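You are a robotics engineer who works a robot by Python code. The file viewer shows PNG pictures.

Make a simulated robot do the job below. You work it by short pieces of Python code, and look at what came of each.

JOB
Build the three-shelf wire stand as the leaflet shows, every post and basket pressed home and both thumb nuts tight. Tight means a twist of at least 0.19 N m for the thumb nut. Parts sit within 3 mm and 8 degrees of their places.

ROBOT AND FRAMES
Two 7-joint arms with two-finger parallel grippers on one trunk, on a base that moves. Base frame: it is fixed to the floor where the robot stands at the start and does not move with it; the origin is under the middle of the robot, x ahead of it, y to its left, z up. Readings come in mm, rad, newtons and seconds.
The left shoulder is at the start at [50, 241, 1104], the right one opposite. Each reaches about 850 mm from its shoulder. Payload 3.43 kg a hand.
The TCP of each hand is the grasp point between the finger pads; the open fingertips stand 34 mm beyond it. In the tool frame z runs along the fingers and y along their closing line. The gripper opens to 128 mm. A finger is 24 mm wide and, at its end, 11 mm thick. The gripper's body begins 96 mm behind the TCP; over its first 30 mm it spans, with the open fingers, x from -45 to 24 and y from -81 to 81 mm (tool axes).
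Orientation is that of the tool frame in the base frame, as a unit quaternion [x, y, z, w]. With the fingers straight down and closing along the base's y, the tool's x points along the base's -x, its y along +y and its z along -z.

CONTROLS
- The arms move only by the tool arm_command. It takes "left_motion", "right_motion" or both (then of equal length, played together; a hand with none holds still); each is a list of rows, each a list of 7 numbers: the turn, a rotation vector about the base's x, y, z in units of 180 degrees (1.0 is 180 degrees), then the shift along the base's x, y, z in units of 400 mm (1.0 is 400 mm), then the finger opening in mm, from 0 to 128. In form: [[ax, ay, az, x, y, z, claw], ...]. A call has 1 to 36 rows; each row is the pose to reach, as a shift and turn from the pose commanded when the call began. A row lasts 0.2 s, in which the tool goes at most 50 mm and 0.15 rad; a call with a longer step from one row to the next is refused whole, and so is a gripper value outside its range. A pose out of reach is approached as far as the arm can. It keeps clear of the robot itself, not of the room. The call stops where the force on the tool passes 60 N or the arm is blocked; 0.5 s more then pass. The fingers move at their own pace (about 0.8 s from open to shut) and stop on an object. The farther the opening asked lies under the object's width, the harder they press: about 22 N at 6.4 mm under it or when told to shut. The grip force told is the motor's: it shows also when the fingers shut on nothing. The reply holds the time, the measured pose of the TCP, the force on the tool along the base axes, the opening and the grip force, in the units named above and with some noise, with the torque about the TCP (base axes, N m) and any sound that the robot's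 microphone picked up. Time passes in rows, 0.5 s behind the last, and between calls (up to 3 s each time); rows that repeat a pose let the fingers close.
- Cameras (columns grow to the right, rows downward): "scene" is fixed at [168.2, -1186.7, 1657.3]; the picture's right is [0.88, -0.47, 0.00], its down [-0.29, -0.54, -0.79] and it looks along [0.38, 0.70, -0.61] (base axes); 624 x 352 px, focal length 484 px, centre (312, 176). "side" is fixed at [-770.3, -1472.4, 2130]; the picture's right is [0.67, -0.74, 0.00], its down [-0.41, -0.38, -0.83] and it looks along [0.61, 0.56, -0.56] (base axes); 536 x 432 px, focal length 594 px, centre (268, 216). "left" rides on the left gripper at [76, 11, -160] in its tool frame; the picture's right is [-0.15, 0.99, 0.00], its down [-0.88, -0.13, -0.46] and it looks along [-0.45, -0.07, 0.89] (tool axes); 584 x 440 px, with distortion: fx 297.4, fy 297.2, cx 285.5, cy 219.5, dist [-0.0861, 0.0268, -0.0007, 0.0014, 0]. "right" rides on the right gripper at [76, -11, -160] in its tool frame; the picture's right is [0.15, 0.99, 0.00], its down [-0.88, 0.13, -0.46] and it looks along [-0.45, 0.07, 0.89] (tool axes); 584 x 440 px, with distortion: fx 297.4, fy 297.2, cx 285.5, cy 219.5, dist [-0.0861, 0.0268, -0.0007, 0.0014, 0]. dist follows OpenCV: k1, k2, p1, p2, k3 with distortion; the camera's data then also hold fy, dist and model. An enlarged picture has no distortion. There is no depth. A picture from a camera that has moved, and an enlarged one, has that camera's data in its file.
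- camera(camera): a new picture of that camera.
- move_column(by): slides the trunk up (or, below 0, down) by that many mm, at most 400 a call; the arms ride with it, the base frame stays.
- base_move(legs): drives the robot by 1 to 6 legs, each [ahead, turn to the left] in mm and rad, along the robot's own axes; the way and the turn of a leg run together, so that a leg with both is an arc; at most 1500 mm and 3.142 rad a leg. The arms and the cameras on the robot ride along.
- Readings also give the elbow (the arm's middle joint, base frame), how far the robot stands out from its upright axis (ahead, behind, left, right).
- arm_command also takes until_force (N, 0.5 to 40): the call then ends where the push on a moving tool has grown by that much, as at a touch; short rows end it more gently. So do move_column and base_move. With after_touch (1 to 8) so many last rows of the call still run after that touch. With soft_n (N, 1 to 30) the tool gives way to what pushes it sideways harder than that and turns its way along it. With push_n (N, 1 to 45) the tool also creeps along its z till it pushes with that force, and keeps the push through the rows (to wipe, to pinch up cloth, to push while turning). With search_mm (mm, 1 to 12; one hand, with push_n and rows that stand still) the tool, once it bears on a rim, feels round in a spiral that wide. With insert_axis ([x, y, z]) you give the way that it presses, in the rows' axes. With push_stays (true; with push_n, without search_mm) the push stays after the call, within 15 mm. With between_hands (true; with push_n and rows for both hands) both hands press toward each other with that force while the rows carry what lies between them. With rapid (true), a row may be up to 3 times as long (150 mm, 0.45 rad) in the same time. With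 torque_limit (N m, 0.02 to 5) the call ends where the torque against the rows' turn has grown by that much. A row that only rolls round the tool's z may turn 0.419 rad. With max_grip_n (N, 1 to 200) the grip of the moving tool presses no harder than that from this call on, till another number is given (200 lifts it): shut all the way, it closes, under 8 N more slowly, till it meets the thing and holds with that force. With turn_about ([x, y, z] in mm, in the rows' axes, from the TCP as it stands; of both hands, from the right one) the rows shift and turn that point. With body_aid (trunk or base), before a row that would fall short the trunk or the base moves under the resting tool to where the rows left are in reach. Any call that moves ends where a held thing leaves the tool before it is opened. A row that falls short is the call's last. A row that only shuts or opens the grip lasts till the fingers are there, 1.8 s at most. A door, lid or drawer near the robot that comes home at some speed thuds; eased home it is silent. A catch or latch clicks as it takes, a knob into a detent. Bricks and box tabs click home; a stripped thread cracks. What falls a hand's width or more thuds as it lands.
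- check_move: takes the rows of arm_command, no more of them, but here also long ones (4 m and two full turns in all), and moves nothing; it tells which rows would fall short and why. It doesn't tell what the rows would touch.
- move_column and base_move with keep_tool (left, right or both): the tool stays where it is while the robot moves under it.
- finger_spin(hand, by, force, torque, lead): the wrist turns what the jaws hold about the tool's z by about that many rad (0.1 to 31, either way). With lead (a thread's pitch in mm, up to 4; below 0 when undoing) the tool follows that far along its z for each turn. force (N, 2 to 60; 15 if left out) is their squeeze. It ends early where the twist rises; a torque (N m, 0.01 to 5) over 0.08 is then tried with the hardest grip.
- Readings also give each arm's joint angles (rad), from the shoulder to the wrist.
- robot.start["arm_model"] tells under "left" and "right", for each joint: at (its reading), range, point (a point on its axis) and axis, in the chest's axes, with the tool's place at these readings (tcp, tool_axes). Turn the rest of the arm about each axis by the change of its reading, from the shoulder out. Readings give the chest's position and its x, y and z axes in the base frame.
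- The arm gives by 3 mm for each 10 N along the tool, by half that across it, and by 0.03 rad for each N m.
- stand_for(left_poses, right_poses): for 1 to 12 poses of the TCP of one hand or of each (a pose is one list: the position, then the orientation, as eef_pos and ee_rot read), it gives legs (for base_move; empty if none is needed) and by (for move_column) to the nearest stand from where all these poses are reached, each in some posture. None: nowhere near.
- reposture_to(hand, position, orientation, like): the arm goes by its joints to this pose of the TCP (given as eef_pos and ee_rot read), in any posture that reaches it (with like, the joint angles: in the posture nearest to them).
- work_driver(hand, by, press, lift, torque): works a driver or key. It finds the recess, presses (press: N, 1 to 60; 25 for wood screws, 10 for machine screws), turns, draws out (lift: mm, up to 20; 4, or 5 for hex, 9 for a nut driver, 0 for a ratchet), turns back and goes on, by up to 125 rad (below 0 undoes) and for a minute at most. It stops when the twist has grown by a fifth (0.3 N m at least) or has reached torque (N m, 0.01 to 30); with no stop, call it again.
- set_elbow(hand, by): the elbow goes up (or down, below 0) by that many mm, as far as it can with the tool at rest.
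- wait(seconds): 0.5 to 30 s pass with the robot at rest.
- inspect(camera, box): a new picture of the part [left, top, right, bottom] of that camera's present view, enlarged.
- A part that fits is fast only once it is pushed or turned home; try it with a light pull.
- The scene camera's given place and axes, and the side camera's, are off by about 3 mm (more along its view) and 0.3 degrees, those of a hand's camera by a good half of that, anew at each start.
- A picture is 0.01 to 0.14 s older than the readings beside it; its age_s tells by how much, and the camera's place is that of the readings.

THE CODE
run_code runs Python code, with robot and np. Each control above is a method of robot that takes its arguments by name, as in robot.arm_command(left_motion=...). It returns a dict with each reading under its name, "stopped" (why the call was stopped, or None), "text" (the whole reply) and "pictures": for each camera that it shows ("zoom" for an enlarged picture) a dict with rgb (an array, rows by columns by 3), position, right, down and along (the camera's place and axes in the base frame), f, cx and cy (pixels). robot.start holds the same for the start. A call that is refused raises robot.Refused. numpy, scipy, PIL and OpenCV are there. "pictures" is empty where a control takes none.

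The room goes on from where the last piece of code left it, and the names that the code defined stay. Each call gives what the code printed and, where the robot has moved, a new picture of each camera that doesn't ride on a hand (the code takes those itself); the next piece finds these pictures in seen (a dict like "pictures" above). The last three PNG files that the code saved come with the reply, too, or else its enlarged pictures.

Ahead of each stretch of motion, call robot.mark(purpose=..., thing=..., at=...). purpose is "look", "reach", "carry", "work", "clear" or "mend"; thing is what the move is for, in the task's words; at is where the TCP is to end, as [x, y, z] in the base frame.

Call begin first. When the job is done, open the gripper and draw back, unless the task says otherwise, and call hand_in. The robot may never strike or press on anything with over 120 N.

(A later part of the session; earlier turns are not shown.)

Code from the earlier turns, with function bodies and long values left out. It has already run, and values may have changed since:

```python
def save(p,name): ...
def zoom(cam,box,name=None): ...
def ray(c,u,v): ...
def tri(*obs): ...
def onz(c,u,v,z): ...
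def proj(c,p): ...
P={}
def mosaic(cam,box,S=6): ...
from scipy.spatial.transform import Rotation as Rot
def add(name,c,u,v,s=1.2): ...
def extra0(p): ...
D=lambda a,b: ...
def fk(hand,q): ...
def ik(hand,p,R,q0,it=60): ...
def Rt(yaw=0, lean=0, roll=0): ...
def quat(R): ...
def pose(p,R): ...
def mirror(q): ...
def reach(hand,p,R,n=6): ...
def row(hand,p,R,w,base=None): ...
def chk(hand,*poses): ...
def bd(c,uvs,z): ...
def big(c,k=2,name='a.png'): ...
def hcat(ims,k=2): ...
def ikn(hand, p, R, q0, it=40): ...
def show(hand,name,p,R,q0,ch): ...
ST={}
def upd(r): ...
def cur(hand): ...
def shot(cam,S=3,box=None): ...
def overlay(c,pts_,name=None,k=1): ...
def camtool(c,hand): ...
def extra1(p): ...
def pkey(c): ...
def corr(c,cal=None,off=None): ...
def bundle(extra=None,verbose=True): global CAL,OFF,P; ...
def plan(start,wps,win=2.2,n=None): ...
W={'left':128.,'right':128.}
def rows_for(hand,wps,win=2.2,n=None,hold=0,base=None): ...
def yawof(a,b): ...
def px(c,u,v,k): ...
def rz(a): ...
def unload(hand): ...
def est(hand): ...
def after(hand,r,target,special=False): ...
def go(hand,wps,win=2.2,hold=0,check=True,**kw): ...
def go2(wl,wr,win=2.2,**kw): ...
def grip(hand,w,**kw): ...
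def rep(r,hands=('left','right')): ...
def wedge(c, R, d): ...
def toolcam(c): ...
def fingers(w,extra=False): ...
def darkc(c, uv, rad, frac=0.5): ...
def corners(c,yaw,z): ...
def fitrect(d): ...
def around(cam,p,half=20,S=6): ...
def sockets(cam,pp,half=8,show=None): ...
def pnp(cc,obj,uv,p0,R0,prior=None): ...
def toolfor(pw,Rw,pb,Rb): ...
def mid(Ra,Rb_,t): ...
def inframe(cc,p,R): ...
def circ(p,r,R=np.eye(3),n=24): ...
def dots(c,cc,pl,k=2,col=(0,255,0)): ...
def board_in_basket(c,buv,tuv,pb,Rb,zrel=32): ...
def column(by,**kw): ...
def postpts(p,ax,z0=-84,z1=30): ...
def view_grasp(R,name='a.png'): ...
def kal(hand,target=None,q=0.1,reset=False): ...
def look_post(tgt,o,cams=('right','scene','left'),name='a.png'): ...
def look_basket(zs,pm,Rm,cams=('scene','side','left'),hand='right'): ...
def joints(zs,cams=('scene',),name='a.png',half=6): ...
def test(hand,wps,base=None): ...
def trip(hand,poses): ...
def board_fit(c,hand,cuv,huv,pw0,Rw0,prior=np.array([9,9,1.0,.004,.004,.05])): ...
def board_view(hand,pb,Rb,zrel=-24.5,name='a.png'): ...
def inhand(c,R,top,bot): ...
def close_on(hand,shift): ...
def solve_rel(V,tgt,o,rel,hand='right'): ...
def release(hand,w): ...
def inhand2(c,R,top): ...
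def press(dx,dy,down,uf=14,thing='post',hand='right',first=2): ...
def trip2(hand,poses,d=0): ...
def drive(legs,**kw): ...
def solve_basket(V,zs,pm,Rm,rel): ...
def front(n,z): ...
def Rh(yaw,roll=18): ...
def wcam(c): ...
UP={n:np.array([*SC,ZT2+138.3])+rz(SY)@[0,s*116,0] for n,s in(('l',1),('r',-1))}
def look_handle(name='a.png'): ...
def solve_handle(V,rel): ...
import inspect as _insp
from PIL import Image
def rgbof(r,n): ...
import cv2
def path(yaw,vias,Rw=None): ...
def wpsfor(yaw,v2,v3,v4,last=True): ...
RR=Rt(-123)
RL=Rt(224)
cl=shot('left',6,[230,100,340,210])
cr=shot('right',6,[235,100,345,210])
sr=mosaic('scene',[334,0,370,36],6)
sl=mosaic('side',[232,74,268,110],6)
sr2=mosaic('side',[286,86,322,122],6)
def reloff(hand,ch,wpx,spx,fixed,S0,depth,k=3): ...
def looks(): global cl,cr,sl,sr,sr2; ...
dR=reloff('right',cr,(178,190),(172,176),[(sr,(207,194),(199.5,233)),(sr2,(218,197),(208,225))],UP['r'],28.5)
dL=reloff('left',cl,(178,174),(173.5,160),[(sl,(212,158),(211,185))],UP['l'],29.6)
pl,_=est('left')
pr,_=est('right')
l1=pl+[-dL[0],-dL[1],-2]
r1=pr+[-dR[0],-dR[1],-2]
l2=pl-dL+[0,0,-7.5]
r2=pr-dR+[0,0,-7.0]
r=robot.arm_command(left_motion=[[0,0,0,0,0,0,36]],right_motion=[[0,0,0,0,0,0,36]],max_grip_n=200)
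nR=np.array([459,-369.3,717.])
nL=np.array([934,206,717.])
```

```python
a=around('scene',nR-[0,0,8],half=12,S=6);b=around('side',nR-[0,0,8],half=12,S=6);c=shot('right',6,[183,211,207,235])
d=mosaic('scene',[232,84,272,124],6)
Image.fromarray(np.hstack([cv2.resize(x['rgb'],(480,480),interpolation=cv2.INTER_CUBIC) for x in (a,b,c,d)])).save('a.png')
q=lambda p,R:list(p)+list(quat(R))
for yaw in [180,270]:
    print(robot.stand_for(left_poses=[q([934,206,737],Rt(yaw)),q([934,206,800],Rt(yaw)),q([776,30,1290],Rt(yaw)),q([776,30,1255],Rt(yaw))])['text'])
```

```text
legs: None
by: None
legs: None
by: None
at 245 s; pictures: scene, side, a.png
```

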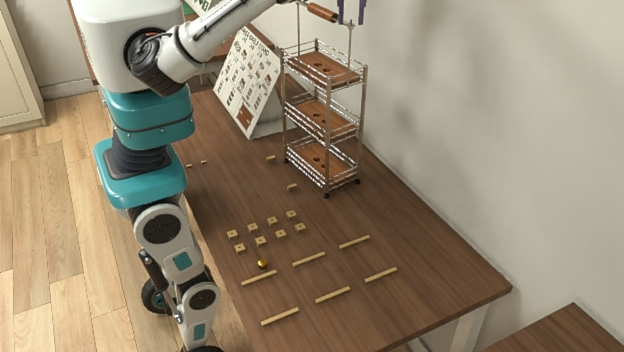

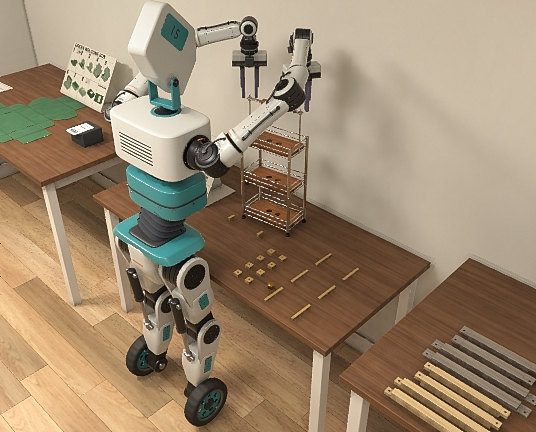

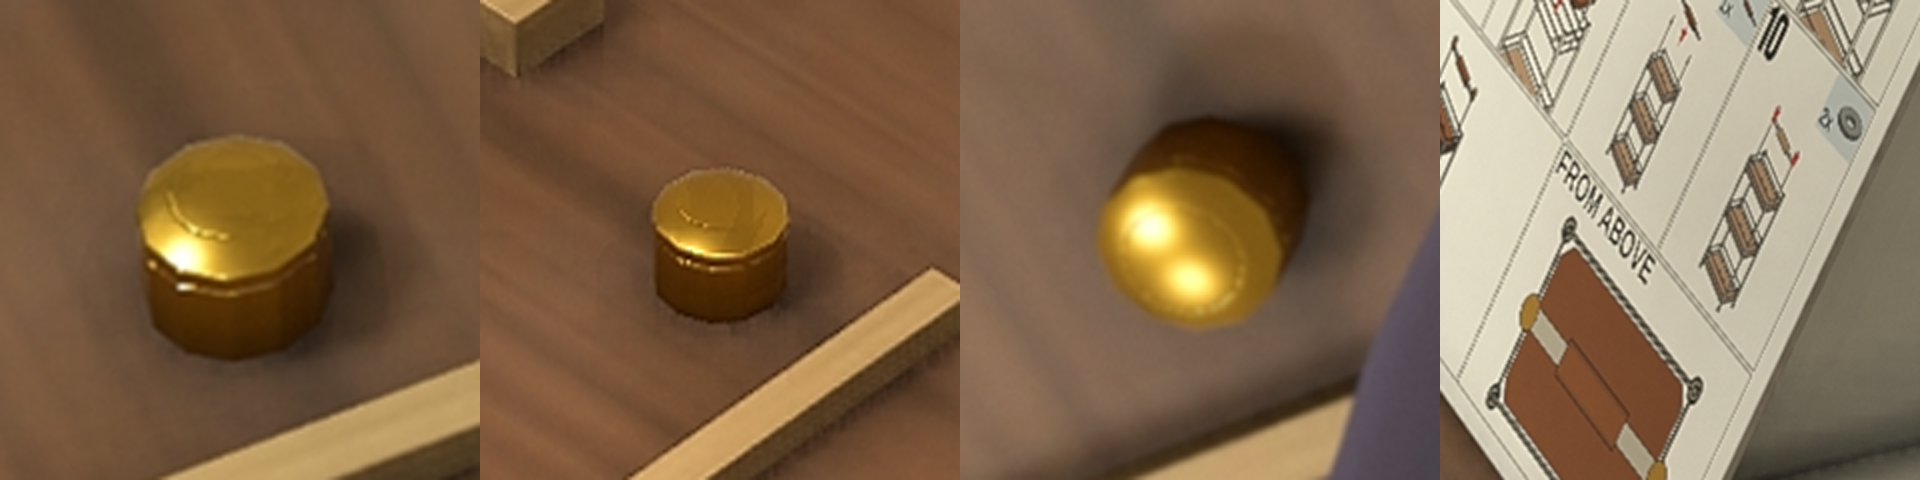

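```python
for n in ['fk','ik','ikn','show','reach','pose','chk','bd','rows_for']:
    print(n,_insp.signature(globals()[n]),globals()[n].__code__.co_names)
am=robot.start['arm_model']
print(am['left'])
print({k:np.round(v,1).tolist() for k,v in P.items()})
```

```text
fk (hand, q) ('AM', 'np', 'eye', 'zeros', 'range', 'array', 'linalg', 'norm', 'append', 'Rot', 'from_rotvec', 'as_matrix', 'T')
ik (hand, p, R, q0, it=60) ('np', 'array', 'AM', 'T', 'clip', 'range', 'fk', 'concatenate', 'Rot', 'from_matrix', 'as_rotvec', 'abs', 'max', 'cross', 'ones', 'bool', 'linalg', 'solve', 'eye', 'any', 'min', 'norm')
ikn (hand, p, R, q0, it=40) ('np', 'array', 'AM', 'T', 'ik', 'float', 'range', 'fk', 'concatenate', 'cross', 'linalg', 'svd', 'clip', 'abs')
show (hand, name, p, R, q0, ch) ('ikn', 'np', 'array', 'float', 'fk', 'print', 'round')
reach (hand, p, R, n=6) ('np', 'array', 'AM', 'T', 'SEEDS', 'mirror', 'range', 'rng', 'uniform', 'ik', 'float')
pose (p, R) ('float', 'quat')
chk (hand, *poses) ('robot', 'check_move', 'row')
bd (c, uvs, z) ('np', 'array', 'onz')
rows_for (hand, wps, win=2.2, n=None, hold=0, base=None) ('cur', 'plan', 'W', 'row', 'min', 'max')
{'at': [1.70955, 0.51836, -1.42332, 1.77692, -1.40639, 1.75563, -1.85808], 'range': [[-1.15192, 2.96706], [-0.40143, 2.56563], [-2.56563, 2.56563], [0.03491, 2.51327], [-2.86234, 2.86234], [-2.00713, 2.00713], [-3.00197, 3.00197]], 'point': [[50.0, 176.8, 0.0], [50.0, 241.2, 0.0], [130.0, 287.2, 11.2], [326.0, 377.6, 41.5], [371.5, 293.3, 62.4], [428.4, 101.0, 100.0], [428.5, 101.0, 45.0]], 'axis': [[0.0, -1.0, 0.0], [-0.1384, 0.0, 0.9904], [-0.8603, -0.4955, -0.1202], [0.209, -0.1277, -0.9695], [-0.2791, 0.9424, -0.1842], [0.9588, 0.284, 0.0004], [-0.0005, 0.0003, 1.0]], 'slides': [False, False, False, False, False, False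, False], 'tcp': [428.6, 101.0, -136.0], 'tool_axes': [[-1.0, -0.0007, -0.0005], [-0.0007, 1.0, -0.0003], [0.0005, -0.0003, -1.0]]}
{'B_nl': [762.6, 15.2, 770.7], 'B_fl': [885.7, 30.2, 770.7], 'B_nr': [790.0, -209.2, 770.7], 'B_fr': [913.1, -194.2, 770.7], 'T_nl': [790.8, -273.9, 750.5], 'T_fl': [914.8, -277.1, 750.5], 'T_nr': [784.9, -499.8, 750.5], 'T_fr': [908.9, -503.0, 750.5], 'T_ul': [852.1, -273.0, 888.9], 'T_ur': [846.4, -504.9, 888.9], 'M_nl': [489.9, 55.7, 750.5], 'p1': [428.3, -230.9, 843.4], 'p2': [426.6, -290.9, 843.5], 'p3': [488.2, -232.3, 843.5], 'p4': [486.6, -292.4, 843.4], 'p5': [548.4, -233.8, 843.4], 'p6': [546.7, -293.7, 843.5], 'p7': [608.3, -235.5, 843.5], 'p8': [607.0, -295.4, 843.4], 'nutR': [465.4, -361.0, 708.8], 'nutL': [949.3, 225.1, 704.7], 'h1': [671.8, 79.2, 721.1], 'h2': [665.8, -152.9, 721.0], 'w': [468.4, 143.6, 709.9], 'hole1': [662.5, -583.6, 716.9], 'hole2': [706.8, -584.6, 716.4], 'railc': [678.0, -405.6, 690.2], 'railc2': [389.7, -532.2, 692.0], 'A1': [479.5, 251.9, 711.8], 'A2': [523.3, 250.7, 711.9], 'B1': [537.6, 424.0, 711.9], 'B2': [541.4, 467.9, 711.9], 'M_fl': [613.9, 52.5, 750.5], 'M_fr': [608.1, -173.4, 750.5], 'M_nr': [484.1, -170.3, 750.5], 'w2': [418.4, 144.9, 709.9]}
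at 245 s; pictures: none, as the robot has not moved
```

```python
s1=mosaic('scene',[80,110,260,352],4);s2=mosaic('side',[90,180,270,432],4)
print(s1['rgb'].shape,s2['rgb'].shape)
o=np.zeros((1010,1440,3),np.uint8);o[:s1['rgb'].shape[0],:720]=s1['rgb'];o[:s2['rgb'].shape[0],720:]=s2['rgb']
Image.fromarray(o).save('a.png')
```

```text
(968, 720, 3) (1008, 720, 3)
at 245 s; pictures: a.png
```

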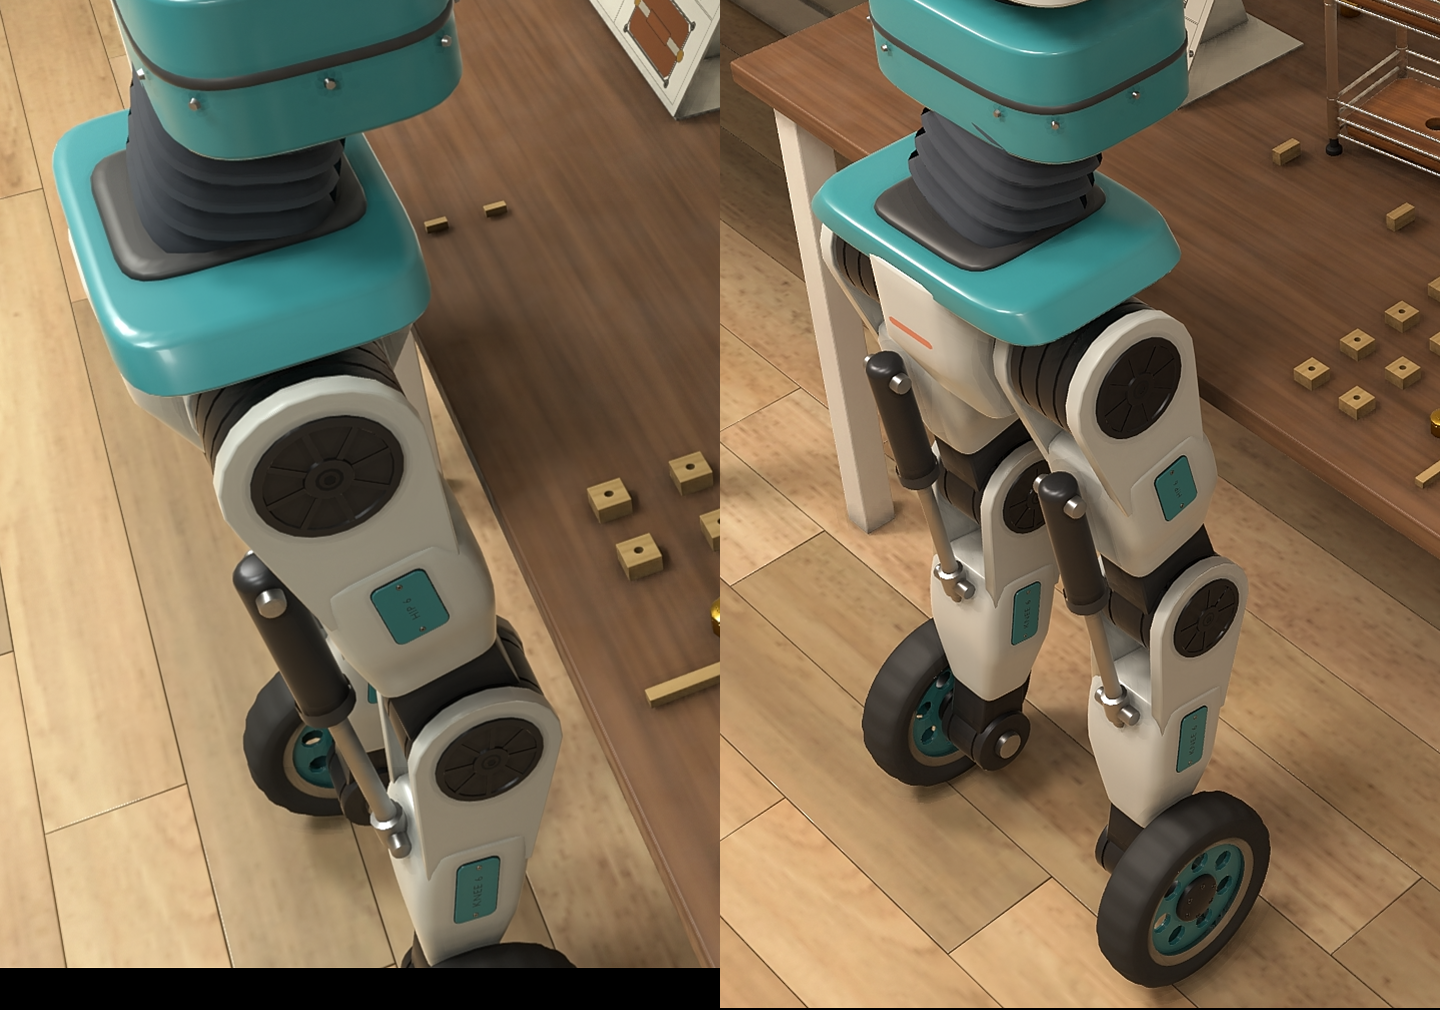

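```python
c1_,c2_=corr(s1),corr(s2)
for nm,a,b in [('hip',(329,479),(417,388)),('plate',(409,607),(456,489)),('knee',(489,761),(481,619))]:
    print(nm,tri((c1_,*a),(c2_,*b)))
def ony(c,u,v,y):
    o=np.array(c['position']);p=onz(c,u,v,0);d=p-o
    return o+d*(y-o[1])/d[1]
for uv in [(425,425),(440,470),(450,510),(457,545),(465,515),(485,555),(495,600),(495,635)]:
    print('scene',uv,[ony(c1_,*uv,y).round(0).tolist() for y in (-175,-150)])
for uv in [(470,335),(478,380),(483,420),(490,445),(497,470),(490,510)]:
    print('side',uv,[ony(c2_,*uv,y).round(0).tolist() for y in (-175,-150)])
for uv in [(440,360),(520,530),(600,695),(700,900)]:
    print('edge',onz(c1_,*uv,700.5))
print('corner',onz(c2_,12,62,700.5),onz(c2_,130,148,700.5))
```

```text
hip (array([ 256. , -186.4,  770.5]), [1.00543455332444, 1.0054345533243887])
plate (array([ 285.5, -193. ,  636.8]), [0.42043921700132036, 0.42043921700155173])
knee (array([ 319. , -176.3,  430.8]), [1.3373925550078383, 1.3373925550075252])
scene (425, 425) [[325.0, -175.0, 778.0], [329.0, -150.0, 756.0]]
scene (440, 470) [[329.0, -175.0, 735.0], [333.0, -150.0, 712.0]]
scene (450, 510) [[330.0, -175.0, 696.0], [334.0, -150.0, 672.0]]
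scene (457, 545) [[329.0, -175.0, 662.0], [333.0, -150.0, 637.0]]
scene (465, 515) [[339.0, -175.0, 687.0], [343.0, -150.0, 663.0]]
scene (485, 555) [[347.0, -175.0, 643.0], [352.0, -150.0, 618.0]]
scene (495, 600) [[348.0, -175.0, 595.0], [352.0, -150.0, 569.0]]
scene (495, 635) [[343.0, -175.0, 560.0], [347.0, -150.0, 533.0]]
side (470, 335) [[331.0, -175.0, 781.0], [352.0, -150.0, 755.0]]
side (478, 380) [[337.0, -175.0, 725.0], [358.0, -150.0, 698.0]]
side (483, 420) [[339.0, -175.0, 675.0], [361.0, -150.0, 647.0]]
side (490, 445) [[346.0, -175.0, 640.0], [367.0, -150.0, 612.0]]
side (497, 470) [[352.0, -175.0, 605.0], [374.0, -150.0, 575.0]]
side (490, 510) [[340.0, -175.0, 562.0], [362.0, -150.0, 531.0]]
edge [370.6 -19.4 700.5]
edge [ 365.5 -221.3  700.5]
edge [ 362.8 -383.8  700.5]
edge [ 360.2 -550.5  700.5]
corner [383.3 647.8 700.5] [369.  406.7 700.5]
at 245 s; pictures: none, as the robot has not moved
```

```python
cL=shot('left',3,[0,0,300,260]);cR=shot('right',3,[0,0,250,270])
print(cL['rgb'].shape,cR['rgb'].shape)
o=np.zeros((820,1660,3),np.uint8);a=cL['rgb'];b=cR['rgb'];o[:a.shape[0],:a.shape[1]]=a;o[:b.shape[0],900:900+b.shape[1]]=b
Image.fromarray(o).save('a.png')
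```

```text
(780, 900, 3) (810, 750, 3)
at 245 s; pictures: a.png
```

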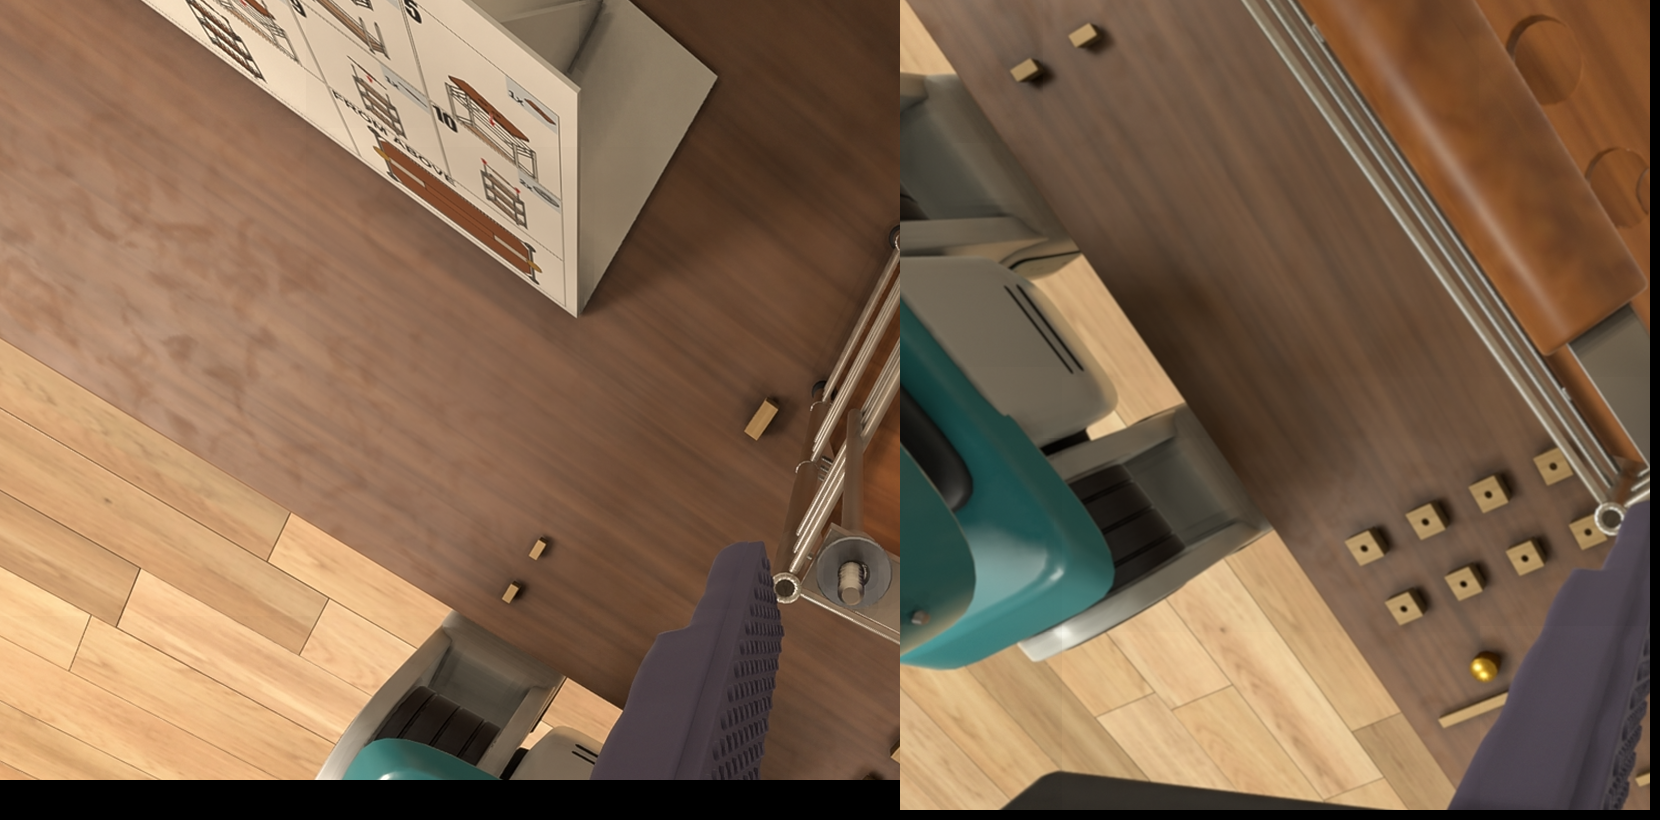

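```python
wl_,wr_=wcam(cL),wcam(cR)
for uv in [(0,338),(290,512),(455,611),(620,709)]: print('L edge',onz(wl_,*uv,700.5))
for uv in [(8,12),(182,252),(375,527),(555,780)]: print('R edge',onz(wr_,*uv,700.5))
print('thigh outer',onz(wl_,445,617,690),onz(wl_,410,660,730),onz(wl_,350,725,775))
print('leaflet',onz(wl_,580,89,964),onz(wl_,470,0,964),onz(wl_,578,316,701),onz(wl_,717,76,703))
o=fk('left',np.array(ST['left_joint angles']));print(type(o),[np.shape(x) for x in o])
print(o)
```

```text
L edge [382.4 553.7 700.5]
L edge [376.1 325.2 700.5]
L edge [371.9 175.4 700.5]
L edge [368.3   8.7 700.5]
R edge [369.9 203.9 700.5]
R edge [369.4  44.8 700.5]
R edge [ 363.7 -185.4  700.5]
R edge [ 359.  -467.2  700.5]
thigh outer [354.4 181.8 690. ] [324.8 183.8 730. ] [270.5 193.4 775. ]
leaflet [805.4 196.6 964. ] [806.9 248.6 964. ] [654.2 200.9 701. ] [846.1 195.  703. ]
<class 'tuple'> [(3,), (3, 3), (7, 2, 3)]
(array([497.5,  29.2,  28.7]), array([[ 0.7,  0.7, -0. ],
       [ 0.7, -0.7,  0. ],
       [ 0. , -0. , -1. ]]), [(array([ 50. , 176.8,   0. ]), array([ 0., -1.,  0.])), (array([ 50. , 241.2,   0. ]), array([-0.6,  0. ,  0.8])), (array([123.7, 246.6,  56.4]), array([-0.8, -0.1, -0.6])), (array([299.7, 240.1, 184.9]), array([ 0.6,  0.2, -0.8])), (array([370.1, 180.7, 218.3]), array([-0.6,  0.7, -0.2])), (array([497.6,  28.3, 264.7]), array([-0.8, -0.6, -0. ])), (array([497.6,  28.5, 209.7]), array([ 0., -0.,  1.]))])
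at 245 s; pictures: none, as the robot has not moved
```

```python
A_=np.array([279.6,1.1,0.])
def toA(p,R,bx,by,th):
    Rz=Rot.from_euler('z',-th,degrees=True).as_matrix()
    return A_+Rz@(np.array(p,float)-[bx,by,0]),Rz@R
print(Rt(0,10,0)[:,2],Rt(0,0,10)[:,2],Rt(90,10,0)[:,2])
def leanR(yaw,lean,az):
    ax=np.array([np.sin(np.radians(az)),-np.cos(np.radians(az)),0])
    return Rot.from_rotvec(ax*np.radians(lean)).as_matrix()@Rt(yaw)
print(leanR(0,10,0)[:,2])
pl,Rl=est('left')
for (bx,by,th) in [(177,46,-45),(161,70,-60),(161,120,-60),(158,120,-75),(158,180,-75)]:
  for lean in [0,3,6]:
    R=leanR(380,lean,3);nc=np.array([934,206,709.]);pt=nc-R[:,2]*28
    pk,Rk=toA([830,200,1150],Rt(330),bx,by,th)
    w=[(pl+[0,0,35],Rl,36,30),(np.array([700,250,1290.]),mid(Rl,Rk,0.3),36,49),(pk,Rk,36,49),toA(pt+[-10,0,260],R,bx,by,th)+(36,49),toA(pt,R,bx,by,th)+(36,49)]
    print((bx,by,th),lean,end=' ')
    try: test('left',w)
    except Exception as e: print('ERR',str(e)[:150])
```

```text
[ 0.2  0.  -1. ] [ 0.   0.2 -1. ] [ 0.   0.2 -1. ]
[ 0.2  0.  -1. ]
(177, 46, -45) 0 35 left hand would fall short: row 26, 27, 28, 29, 30, 31, 32, 33, 34, 35 (row 26: joint 7 at its end (1 is at the shoulder); short by 12.0 mm and 2.618 rad; another posture of the arm reaches the last pose; with body_aid the robot looks for a place from which the rows are in reach)
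(177, 46, -45) 3 35 left hand would fall short: row 26, 27, 28, 29, 30, 31, 32, 33, 34, 35 (row 26: joint 7 at its end (1 is at the shoulder); short by 12.0 mm and 2.601 rad; another posture of the arm reaches the last pose; with body_aid the robot looks for a place from which the rows are in reach)
(177, 46, -45) 6 35 left hand would fall short: row 26, 27, 28, 29, 30, 31, 32, 33, 34, 35 (row 26: joint 7 at its end (1 is at the shoulder); short by 12.0 mm and 2.601 rad; another posture of the arm reaches the last pose; with body_aid the robot looks for a place from which the rows are in reach)
(161, 70, -60) 0 ERR the rows must be a list of 1 to 36 entries
(161, 70, -60) 3 ERR the rows must be a list of 1 to 36 entries
(161, 70, -60) 6 ERR the rows must be a list of 1 to 36 entries
(161, 120, -60) 0 ERR the rows must be a list of 1 to 36 entries
(161, 120, -60) 3 ERR the rows must be a list of 1 to 36 entries
(161, 120, -60) 6 ERR the rows must be a list of 1 to 36 entries
(158, 120, -75) 0 ERR the rows must be a list of 1 to 36 entries
(158, 120, -75) 3 ERR the rows must be a list of 1 to 36 entries
(158, 120, -75) 6 ERR the rows must be a list of 1 to 36 entries
(158, 180, -75) 0 ERR the rows must be a list of 1 to 36 entries
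(158, 180, -75) 3 ERR the rows must be a list of 1 to 36 entries
(158, 180, -75) 6 ERR the rows must be a list of 1 to 36 entries
at 245 s; pictures: scene, side
```

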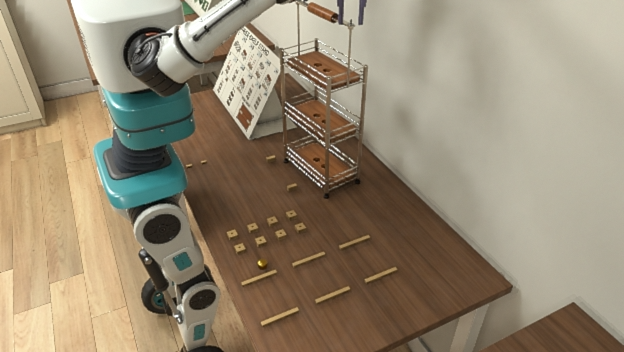

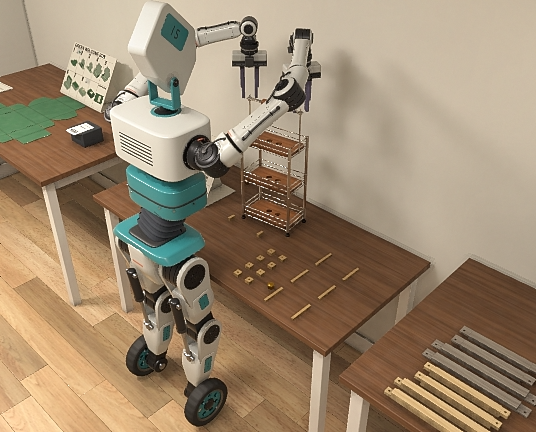

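```python
s1=mosaic('scene',[420,250,560,352],5);s2=mosaic('side',[330,240,450,380],5)
c3=shot('left',3,[300,0,584,270])
o=np.zeros((820,700+600+690,3),np.uint8)
a=s1['rgb'];o[:a.shape[0],:a.shape[1]]=a
a=s2['rgb'];o[:a.shape[0],700:700+a.shape[1]]=a
a=c3['rgb'][:,162:];o[:a.shape[0],1300:1300+a.shape[1]]=a
Image.fromarray(o).save('a.png')
```

```text
at 245 s; pictures: a.png
```

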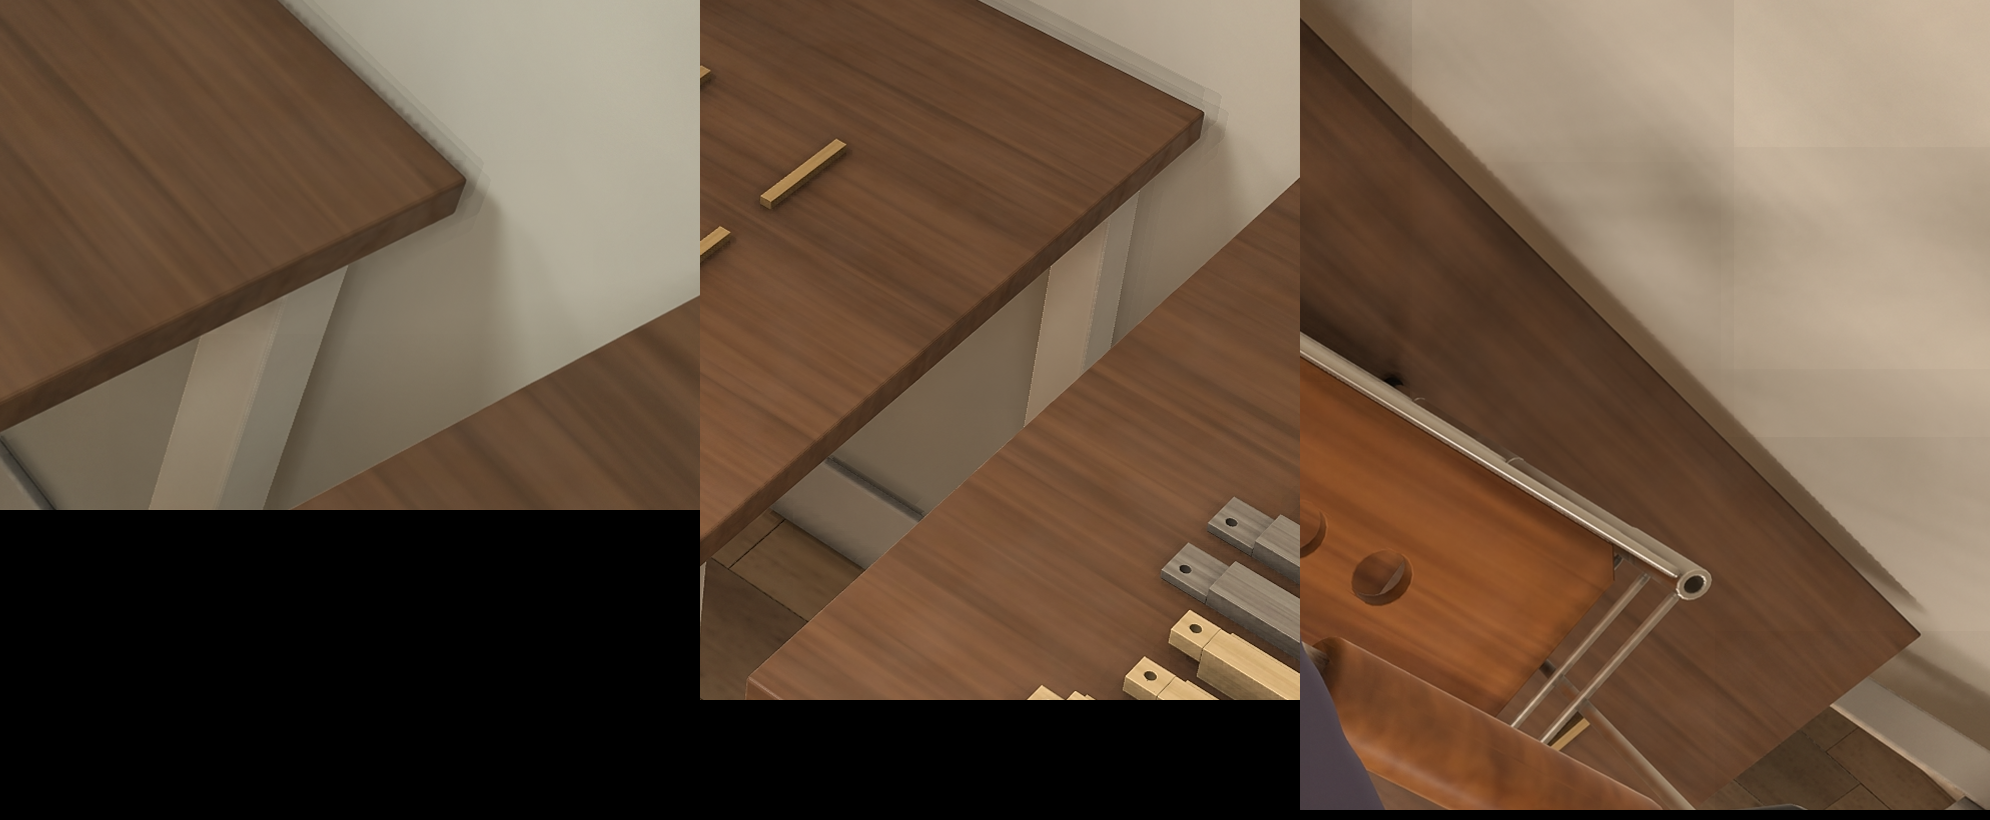

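```python
c1_,c2_,c3_=corr(s1),corr(s2),wcam(c3)
print('far corner',onz(c1_,466,181,700.5),onz(c2_,504,112,700.5),onz(c3_,162+621,634,700.5))
print('far edge',onz(c3_,162+0,18,700.5),onz(c3_,162+300,322,700.5),onz(c1_,278,0,700.5),onz(c2_,275,0,700.5))
print('skirting foot',onz(c2_,72,511,0),onz(c2_,165,568,0),onz(c3_,162+530,705,0))
ql=np.array(ST['left_joint angles'])
def follow(hand,q,poses,ch,th=0,n=8,pr=True):
    Rz=Rot.from_euler('z',-th,degrees=True).as_matrix()
    p0,R0,_=fk(hand,q)
    for p,R in poses:
        p1=Rz@(np.array(p,float)-ch);R1=Rz@R
        for t in np.linspace(0,1,n+1)[1:]:
            o=ikn(hand,p0+(p1-p0)*t,mid(R0,R1,t),q)
            q=o[0] if isinstance(o,tuple) else o
        pp,RR_,J=fk(hand,q)
        if pr: print(np.round(p),'err',round(np.linalg.norm(pp-p1),1),'q',np.round(q,2).tolist(),'elbow',np.round(Rz.T@J[3][0]+ch),'wrist',np.round(Rz.T@J[5][0]+ch))
        p0,R0=p1,R1
    return q
for yaw in [180,270,360]:
    print('yaw',yaw)
    follow('left',ql,[([830,200,1250],Rt(min(yaw,270))),([900,206,1050],Rt(yaw)),([925,206,850],Rt(yaw)),([925,206,737],Rt(yaw))],np.array([177,46,1233.]),-45)
```

```text
far corner [ 983.3 -726.2  700.5] [ 984.3 -725.5  700.5] [ 989.1 -725.3  700.5]
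far edge [1006.6   26.6  700.5] [ 996.4 -284.9  700.5] [ 988.4 -588.3  700.5] [ 988.6 -514.6  700.5]
skirting foot [1003.4 -364.5    0. ] [1003.4 -474.     0. ] [  955.  -1501.7     0. ]
yaw 180
[ 830  200 1250] err 24.3 q [2.87, 1.19, -2.52, 1.25, 1.84, -1.96, -2.45] elbow [ 618.  347. 1351.] wrist [ 840.  188. 1478.]
[ 900  206 1050] err 0.1 q [1.72, 1.43, -1.57, 1.24, 1.54, -1.72, -2.56] elbow [ 641.  353. 1242.] wrist [ 900.  206. 1286.]
[925 206 850] err 0.0 q [0.91, 1.23, -1.12, 0.94, 1.51, -1.3, -2.69] elbow [ 656.  314. 1166.] wrist [ 925.  206. 1086.]
[925 206 737] err 0.2 q [0.81, 0.95, -1.12, 0.49, 1.55, -1.11, -2.91] elbow [ 658.  248. 1106.] wrist [925. 206. 973.]
yaw 270
[ 830  200 1250] err 24.3 q [2.87, 1.19, -2.52, 1.25, 1.84, -1.96, -0.88] elbow [ 618.  347. 1351.] wrist [ 840.  188. 1478.]
[ 900  206 1050] err 0.1 q [1.72, 1.43, -1.57, 1.24, 1.54, -1.72, -0.99] elbow [ 641.  353. 1242.] wrist [ 900.  206. 1286.]
[925 206 850] err 0.0 q [0.84, 1.22, -1.01, 0.94, 1.46, -1.33, -1.12] elbow [ 654.  314. 1160.] wrist [ 925.  206. 1086.]
[925 206 737] err 0.2 q [0.7, 0.9, -0.67, 0.49, 1.2, -1.2, -1.36] elbow [ 650.  246. 1088.] wrist [925. 206. 973.]
yaw 360
[ 830  200 1250] err 24.3 q [2.87, 1.19, -2.52, 1.25, 1.84, -1.96, -0.88] elbow [ 618.  347. 1351.] wrist [ 840.  188. 1478.]
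[ 900  206 1050] err 0.1 q [1.72, 1.43, -1.57, 1.24, 1.54, -1.72, 0.58] elbow [ 641.  353. 1242.] wrist [ 900.  206. 1286.]
[925 206 850] err 0.0 q [0.84, 1.22, -1.0, 0.94, 1.46, -1.33, 0.45] elbow [ 654.  314. 1160.] wrist [ 925.  206. 1086.]
[925 206 737] err 0.2 q [0.69, 0.89, -0.63, 0.49, 1.17, -1.21, 0.21] elbow [ 649.  246. 1086.] wrist [925. 206. 973.]
at 245 s; pictures: none, as the robot has not moved
```

```python
for (bx,by,th) in [(206,30,-30),(177,46,-45),(161,70,-60),(161,120,-60),(158,120,-75),(158,180,-75)]:
  for lean in [0,2,4,6]:
    R=leanR(370+th,lean,3);nc=np.array([934,206,709.]);pt=nc-R[:,2]*28.5
    pk,Rk=toA([830,200,1150],Rt(330+th),bx,by,th)
    w=[(pl+[0,0,35],Rl),(np.array([700,250,1290.]),mid(Rl,Rk,0.3)),(pk,Rk),toA(pt+[-10,0,260],R,bx,by,th),toA(pt+[0,0,60],R,bx,by,th),toA(pt,R,bx,by,th)]
    t=trip('left',w);print((bx,by,th),lean,t[:130])
    if 'every' in t: break
```

```text
(206, 30, -30) 0 left FS: row 6 (row 6: joint 4 at its end (1 is at the shoulder); short by 20.0 mm and 0.0 rad; the last pose is in reach with the
(206, 30, -30) 2 every row is in reach
(177, 46, -45) 0 every row is in reach
(161, 70, -60) 0 left FS: row 3, 4, 5, 6 (row 3: joint 1, 6 at its end (1 is at the shoulder); short by 250.0 mm and 0.698 rad; another posture of 
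(161, 70, -60) 2 left FS: row 3, 4, 5, 6 (row 3: joint 1, 6 at its end (1 is at the shoulder); short by 250.0 mm and 0.698 rad; another posture of 
(161, 70, -60) 4 left FS: row 3, 4, 5, 6 (row 3: joint 1, 6 at its end (1 is at the shoulder); short by 250.0 mm and 0.698 rad; another posture of 
(161, 70, -60) 6 left FS: row 3, 4, 5, 6 (row 3: joint 1, 6 at its end (1 is at the shoulder); short by 250.0 mm and 0.698 rad; another posture of 
(161, 120, -60) 0 left FS: row 3, 4, 5 (row 3: joint 1, 6 at its end (1 is at the shoulder); short by 190.0 mm and 0.576 rad; another posture of the
(161, 120, -60) 2 left FS: row 3, 4, 5 (row 3: joint 1, 6 at its end (1 is at the shoulder); short by 190.0 mm and 0.576 rad; another posture of the
(161, 120, -60) 4 left FS: row 3, 4, 5 (row 3: joint 1, 6 at its end (1 is at the shoulder); short by 190.0 mm and 0.576 rad; another posture of the
(161, 120, -60) 6 left FS: row 3, 4, 5 (row 3: joint 1, 6 at its end (1 is at the shoulder); short by 190.0 mm and 0.576 rad; another posture of the
(158, 120, -75) 0 left FS: row 3, 4, 5, 6 (row 3: joint 1, 6 at its end (1 is at the shoulder); short by 365.0 mm and 0.855 rad; another posture of 
(158, 120, -75) 2 left FS: row 3, 4, 5, 6 (row 3: joint 1, 6 at its end (1 is at the shoulder); short by 365.0 mm and 0.855 rad; another posture of 
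(158, 120, -75) 4 left FS: row 3, 4, 5, 6 (row 3: joint 1, 6 at its end (1 is at the shoulder); short by 365.0 mm and 0.855 rad; another posture of 
(158, 120, -75) 6 left FS: row 3, 4, 5, 6 (row 3: joint 1, 6 at its end (1 is at the shoulder); short by 365.0 mm and 0.855 rad; another posture of 
(158, 180, -75) 0 left FS: row 3, 4, 5, 6 (row 3: joint 1, 6 at its end (1 is at the shoulder); short by 311.0 mm and 0.803 rad; another posture of 
(158, 180, -75) 2 left FS: row 3, 4, 5, 6 (row 3: joint 1, 6 at its end (1 is at the shoulder); short by 311.0 mm and 0.803 rad; another posture of 
(158, 180, -75) 4 left FS: row 3, 4, 5, 6 (row 3: joint 1, 6 at its end (1 is at the shoulder); short by 311.0 mm and 0.803 rad; another posture of 
(158, 180, -75) 6 left FS: row 3, 4, 5, 6 (row 3: joint 1, 6 at its end (1 is at the shoulder); short by 311.0 mm and 0.803 rad; another posture of
at 245 s; pictures: scene, side
```

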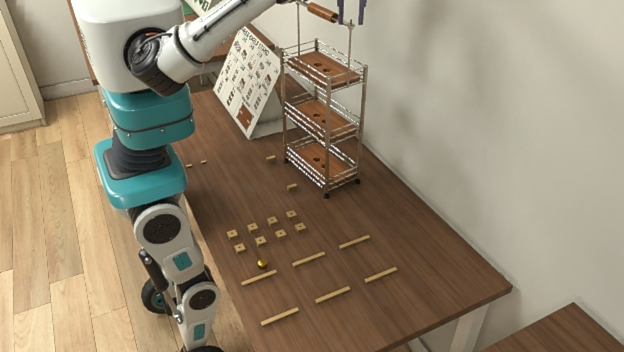

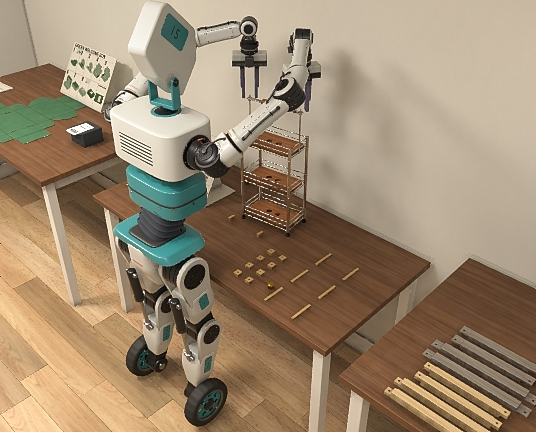

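```python
B_=(177,46,-45)
R=Rt(325);pt=np.array([934,206,737.5])
pk,Rk=toA([860,215,1120],Rt(325),*B_);print(pk)
w=[(pl+[0,0,35],Rl),(np.array([700,250,1290.]),mid(Rl,Rk,0.3)),(pk,Rk),toA(pt+[-10,0,260],R,*B_),toA(pt,R,*B_),toA(pt+[-10,0,280],R,*B_),toA([860,170,1200],Rt(290),*B_),toA([810,90,1290],Rt(250),*B_),toA([776,30,1290],Rt(224),*B_),toA([776,30,1255],Rt(224),*B_)]
print(trip('left',w))
pr,Rr=est('right')
for yaw in [-123,-90,-60]:
    Rn=Rt(yaw)
    wr=[(pr+[0,0,30],Rr,36,25),(np.array([720,-290,1270.]),Rr,38,49),(np.array([560,-380,1050.]),mid(Rr,Rn,0.6),38,49),(np.array([465,-370,830.]),Rn,38,49),(np.array([459,-369.3,737.]),Rn,38,30)]
    test('right',wr)
```

```text
[ 643.1  603.6 1120. ]
every row is in reach
20 every row is in reach
20 every row is in reach
20 every row is in reach
at 245 s; pictures: scene, side
```

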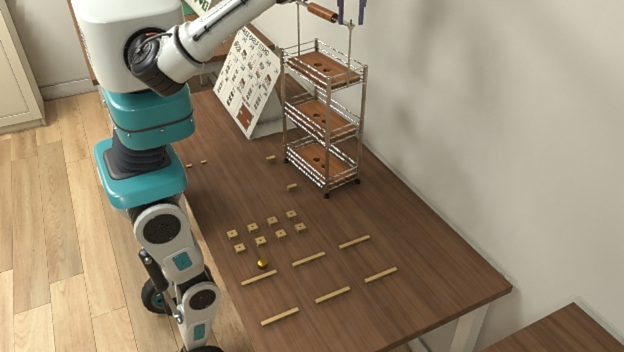

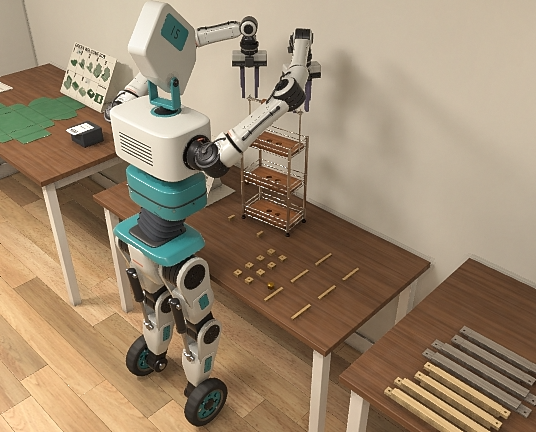

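```python
Rn=Rt(-95)
wr=[(pr+[0,0,30],Rr,36,25),(np.array([720,-290,1270.]),Rr,38,49),(np.array([560,-375,1050.]),mid(Rr,Rn,0.6),38,49),(np.array([470,-371,850.]),Rn,38,49),(np.array([459,-369.3,778.]),Rn,38,32)]
Rk=Rt(370)
wl=[(pl+[0,0,32],Rl,36,25),(np.array([745,170,1292.]),mid(Rl,Rk,0.25),38,49),(np.array([690,420,1220.]),mid(Rl,Rk,0.65),38,49),(np.array([643,604,1120.]),Rk,38,45)]
robot.mark(purpose='reach',thing='thumb nut',at=[459,-369.3,737.5])
r=go2(wl,wr)
c=shot('right',6,[235,115,345,225]);cc=wcam(c)
print(proj(cc,nR))
a=around('scene',nR+[0,0,10],half=22,S=6)
Image.fromarray(np.hstack([cv2.resize(c['rgb'],None,fx=1.5,fy=1.5,interpolation=cv2.INTER_CUBIC),cv2.resize(a['rgb'],(990,990),interpolation=cv2.INTER_CUBIC)])).save('a.png')
```

```text
23 rows t=250.4 stopped=None
 left p=[644.1, 603.9, 1120.0] F=[0.0, 0.0, -0.4] T=[0.0, -0.04, 0.01] w=37.7 gf=0.0 q=[2.53, 1.48, -2.21, 1.38, 1.58, -1.9, 0.05]
 right p=[458.7, -366.9, 779.3] F=[0.2, -0.4, -0.7] T=[0.01, 0.03, 0.02] w=37.3 gf=0.2 q=[1.18, 1.58, -2.21, 2.31, -2.41, 0.89, -0.45]
 chest [279.7, 0.9, 1233.1] []
[301.3 368.6]
at 250 s; pictures: scene, side, a.png
```

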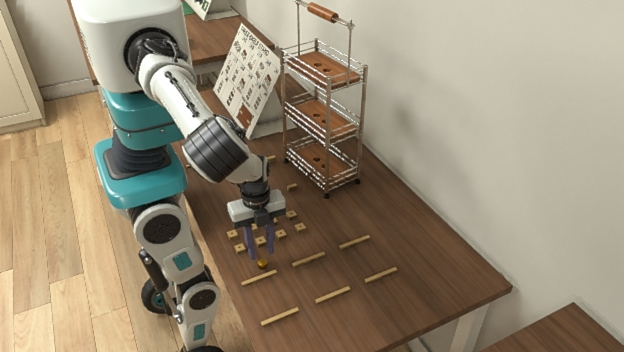

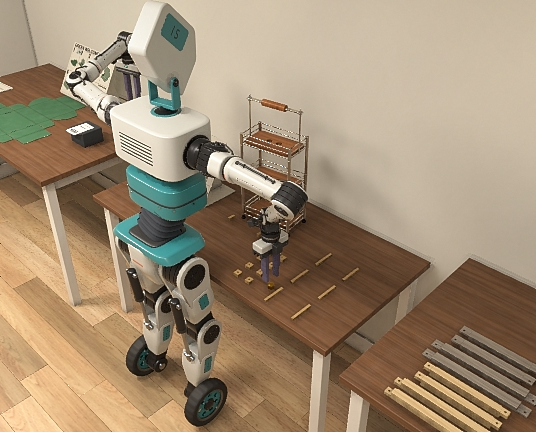

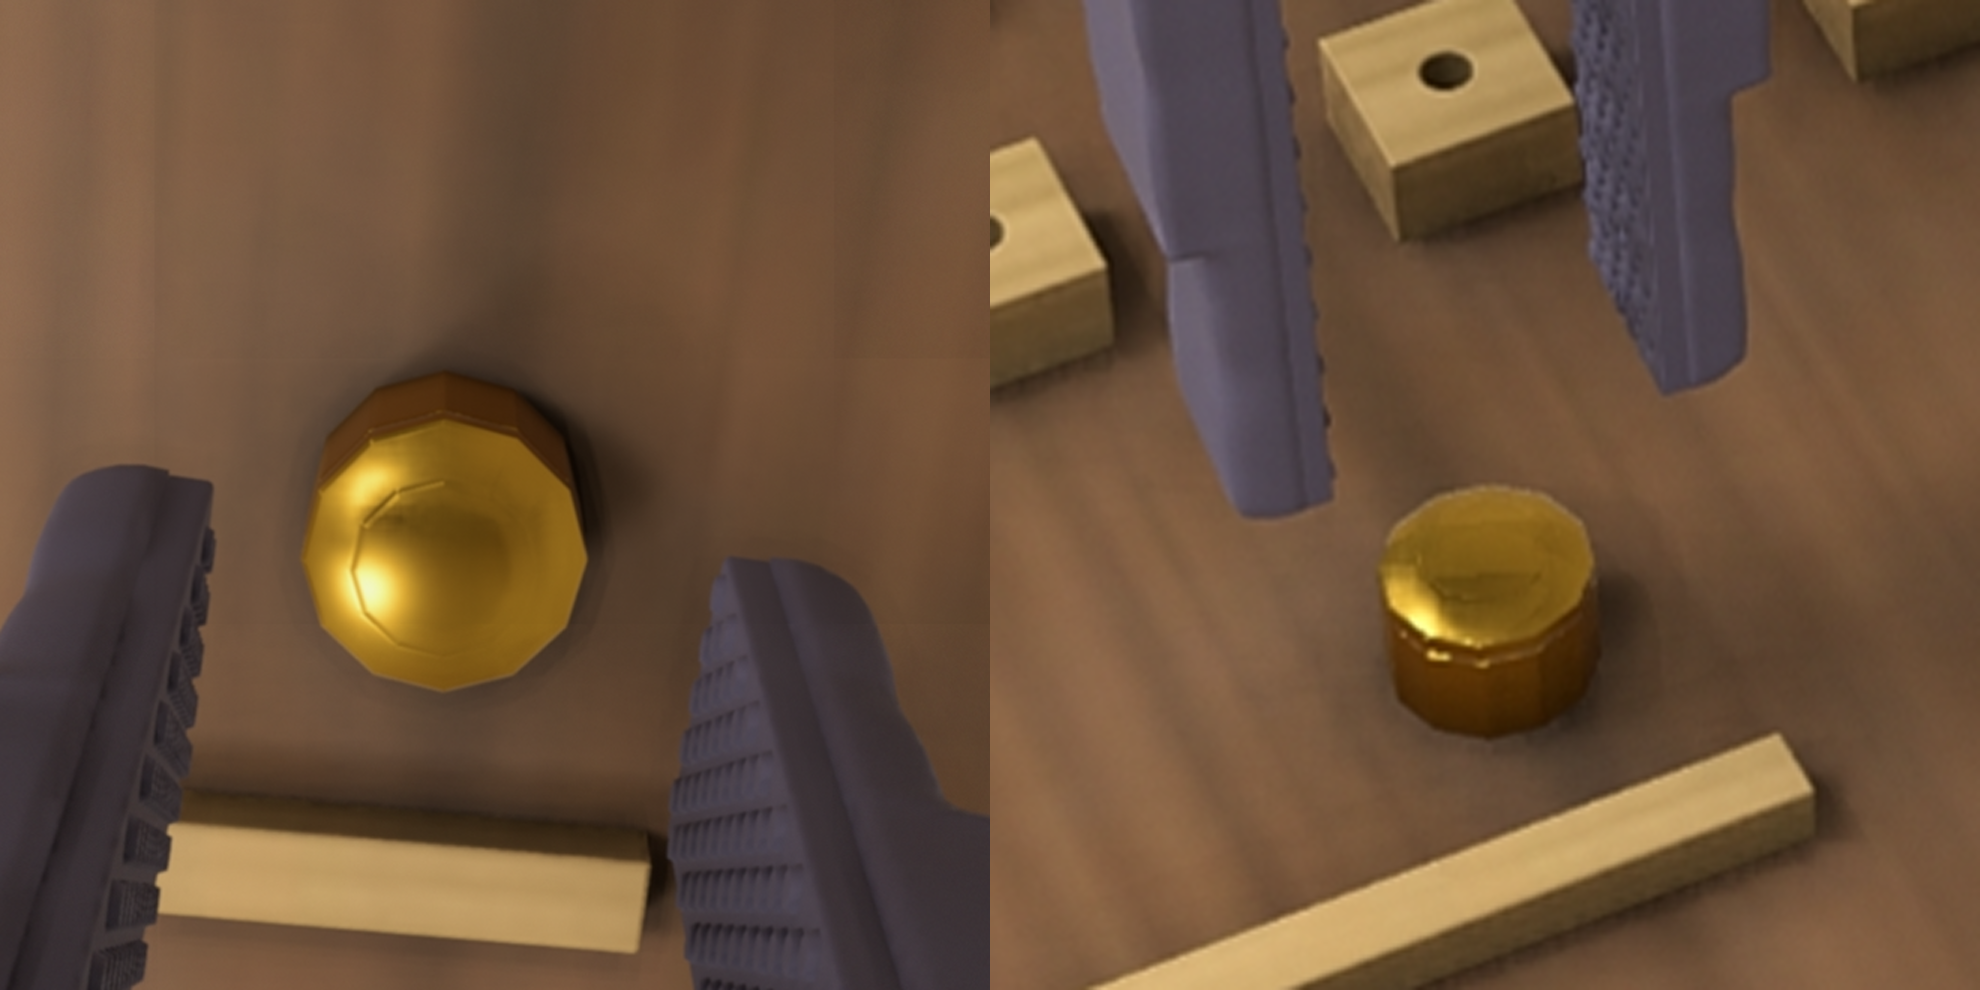

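```python
def up(u,v,k): return ((u+.5)/k-.5,(v+.5)/k-.5)
V=[(445,420),(304,558),(443,690),(587,557)]
for z in [715,717,719]:
    Q=np.array([onz(cc,*up(u,v,1.5),z) for u,v in V]);m=Q.mean(0)
    print(z,m,np.linalg.norm(Q-m,axis=1),np.degrees(np.arctan2((Q-m)[:,1],(Q-m)[:,0])).round(1),'foot',onz(cc,*up(446,371,1.5),700.5),Q[0])
ca=corr(a);k=990/a['rgb'].shape[0]
print([ (np.array(proj(ca,np.array([459,-369.3,z])))*k).round() for z in (700.5,717)])
print(est('right'))
```

```text
715 [ 458.4 -370.5  715. ] [12.5 12.4 12.5 12.6] [  93.4 -176.3  -87.2    4. ] foot [ 457.7 -357.7  700.5] [ 457.7 -358.   715. ]
717 [ 458.4 -369.8  717. ] [12.3 12.3 12.4 12.5] [  93.4 -176.3  -87.2    4. ] foot [ 457.7 -357.7  700.5] [ 457.6 -357.5  717. ]
719 [ 458.3 -369.1  719. ] [12.2 12.2 12.3 12.3] [  93.4 -176.3  -87.2    4. ] foot [ 457.7 -357.7  700.5] [ 457.6 -356.9  719. ]
[array([509., 654.]), array([500., 556.])]
(array([ 458.9, -368.1,  778.6]), array([[ 0.1,  1. , -0. ],
       [ 1. , -0.1, -0. ],
       [-0. ,  0. , -1. ]]))
at 250 s; pictures: none, as the robot has not moved
```

```python
Rn=Rt(-101.5)
r=go('right',[(np.array([458.4,-370.0,737.3]),Rn,34,16)])
c=shot('right',6,[235,140,345,250]);cc=wcam(c)
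print(proj(cc,np.array([458.4,-370,716.3])))
a=around('scene',nR+[0,0,0],half=16,S=6)
Image.fromarray(np.hstack([cv2.resize(c['rgb'],None,fx=1.5,fy=1.5,interpolation=cv2.INTER_CUBIC),cv2.resize(a['rgb'],(990,990),interpolation=cv2.INTER_CUBIC)])).save('a.png')
```

```text
5 rows t=251.9 stopped=None
 right p=[459.6, -370.9, 737.8] F=[0.2, 0.1, 0.6] T=[-0.03, 0.02, 0.02] w=34.4 gf=0.1 q=[0.99, 1.47, -2.12, 2.19, -2.5, 0.79, -0.24]
 chest [278.4, -0.1, 1232.2] []
 est [ 458.9 -370.4  737.5]
[295.5 326. ]
at 252 s; pictures: scene, side, a.png
```

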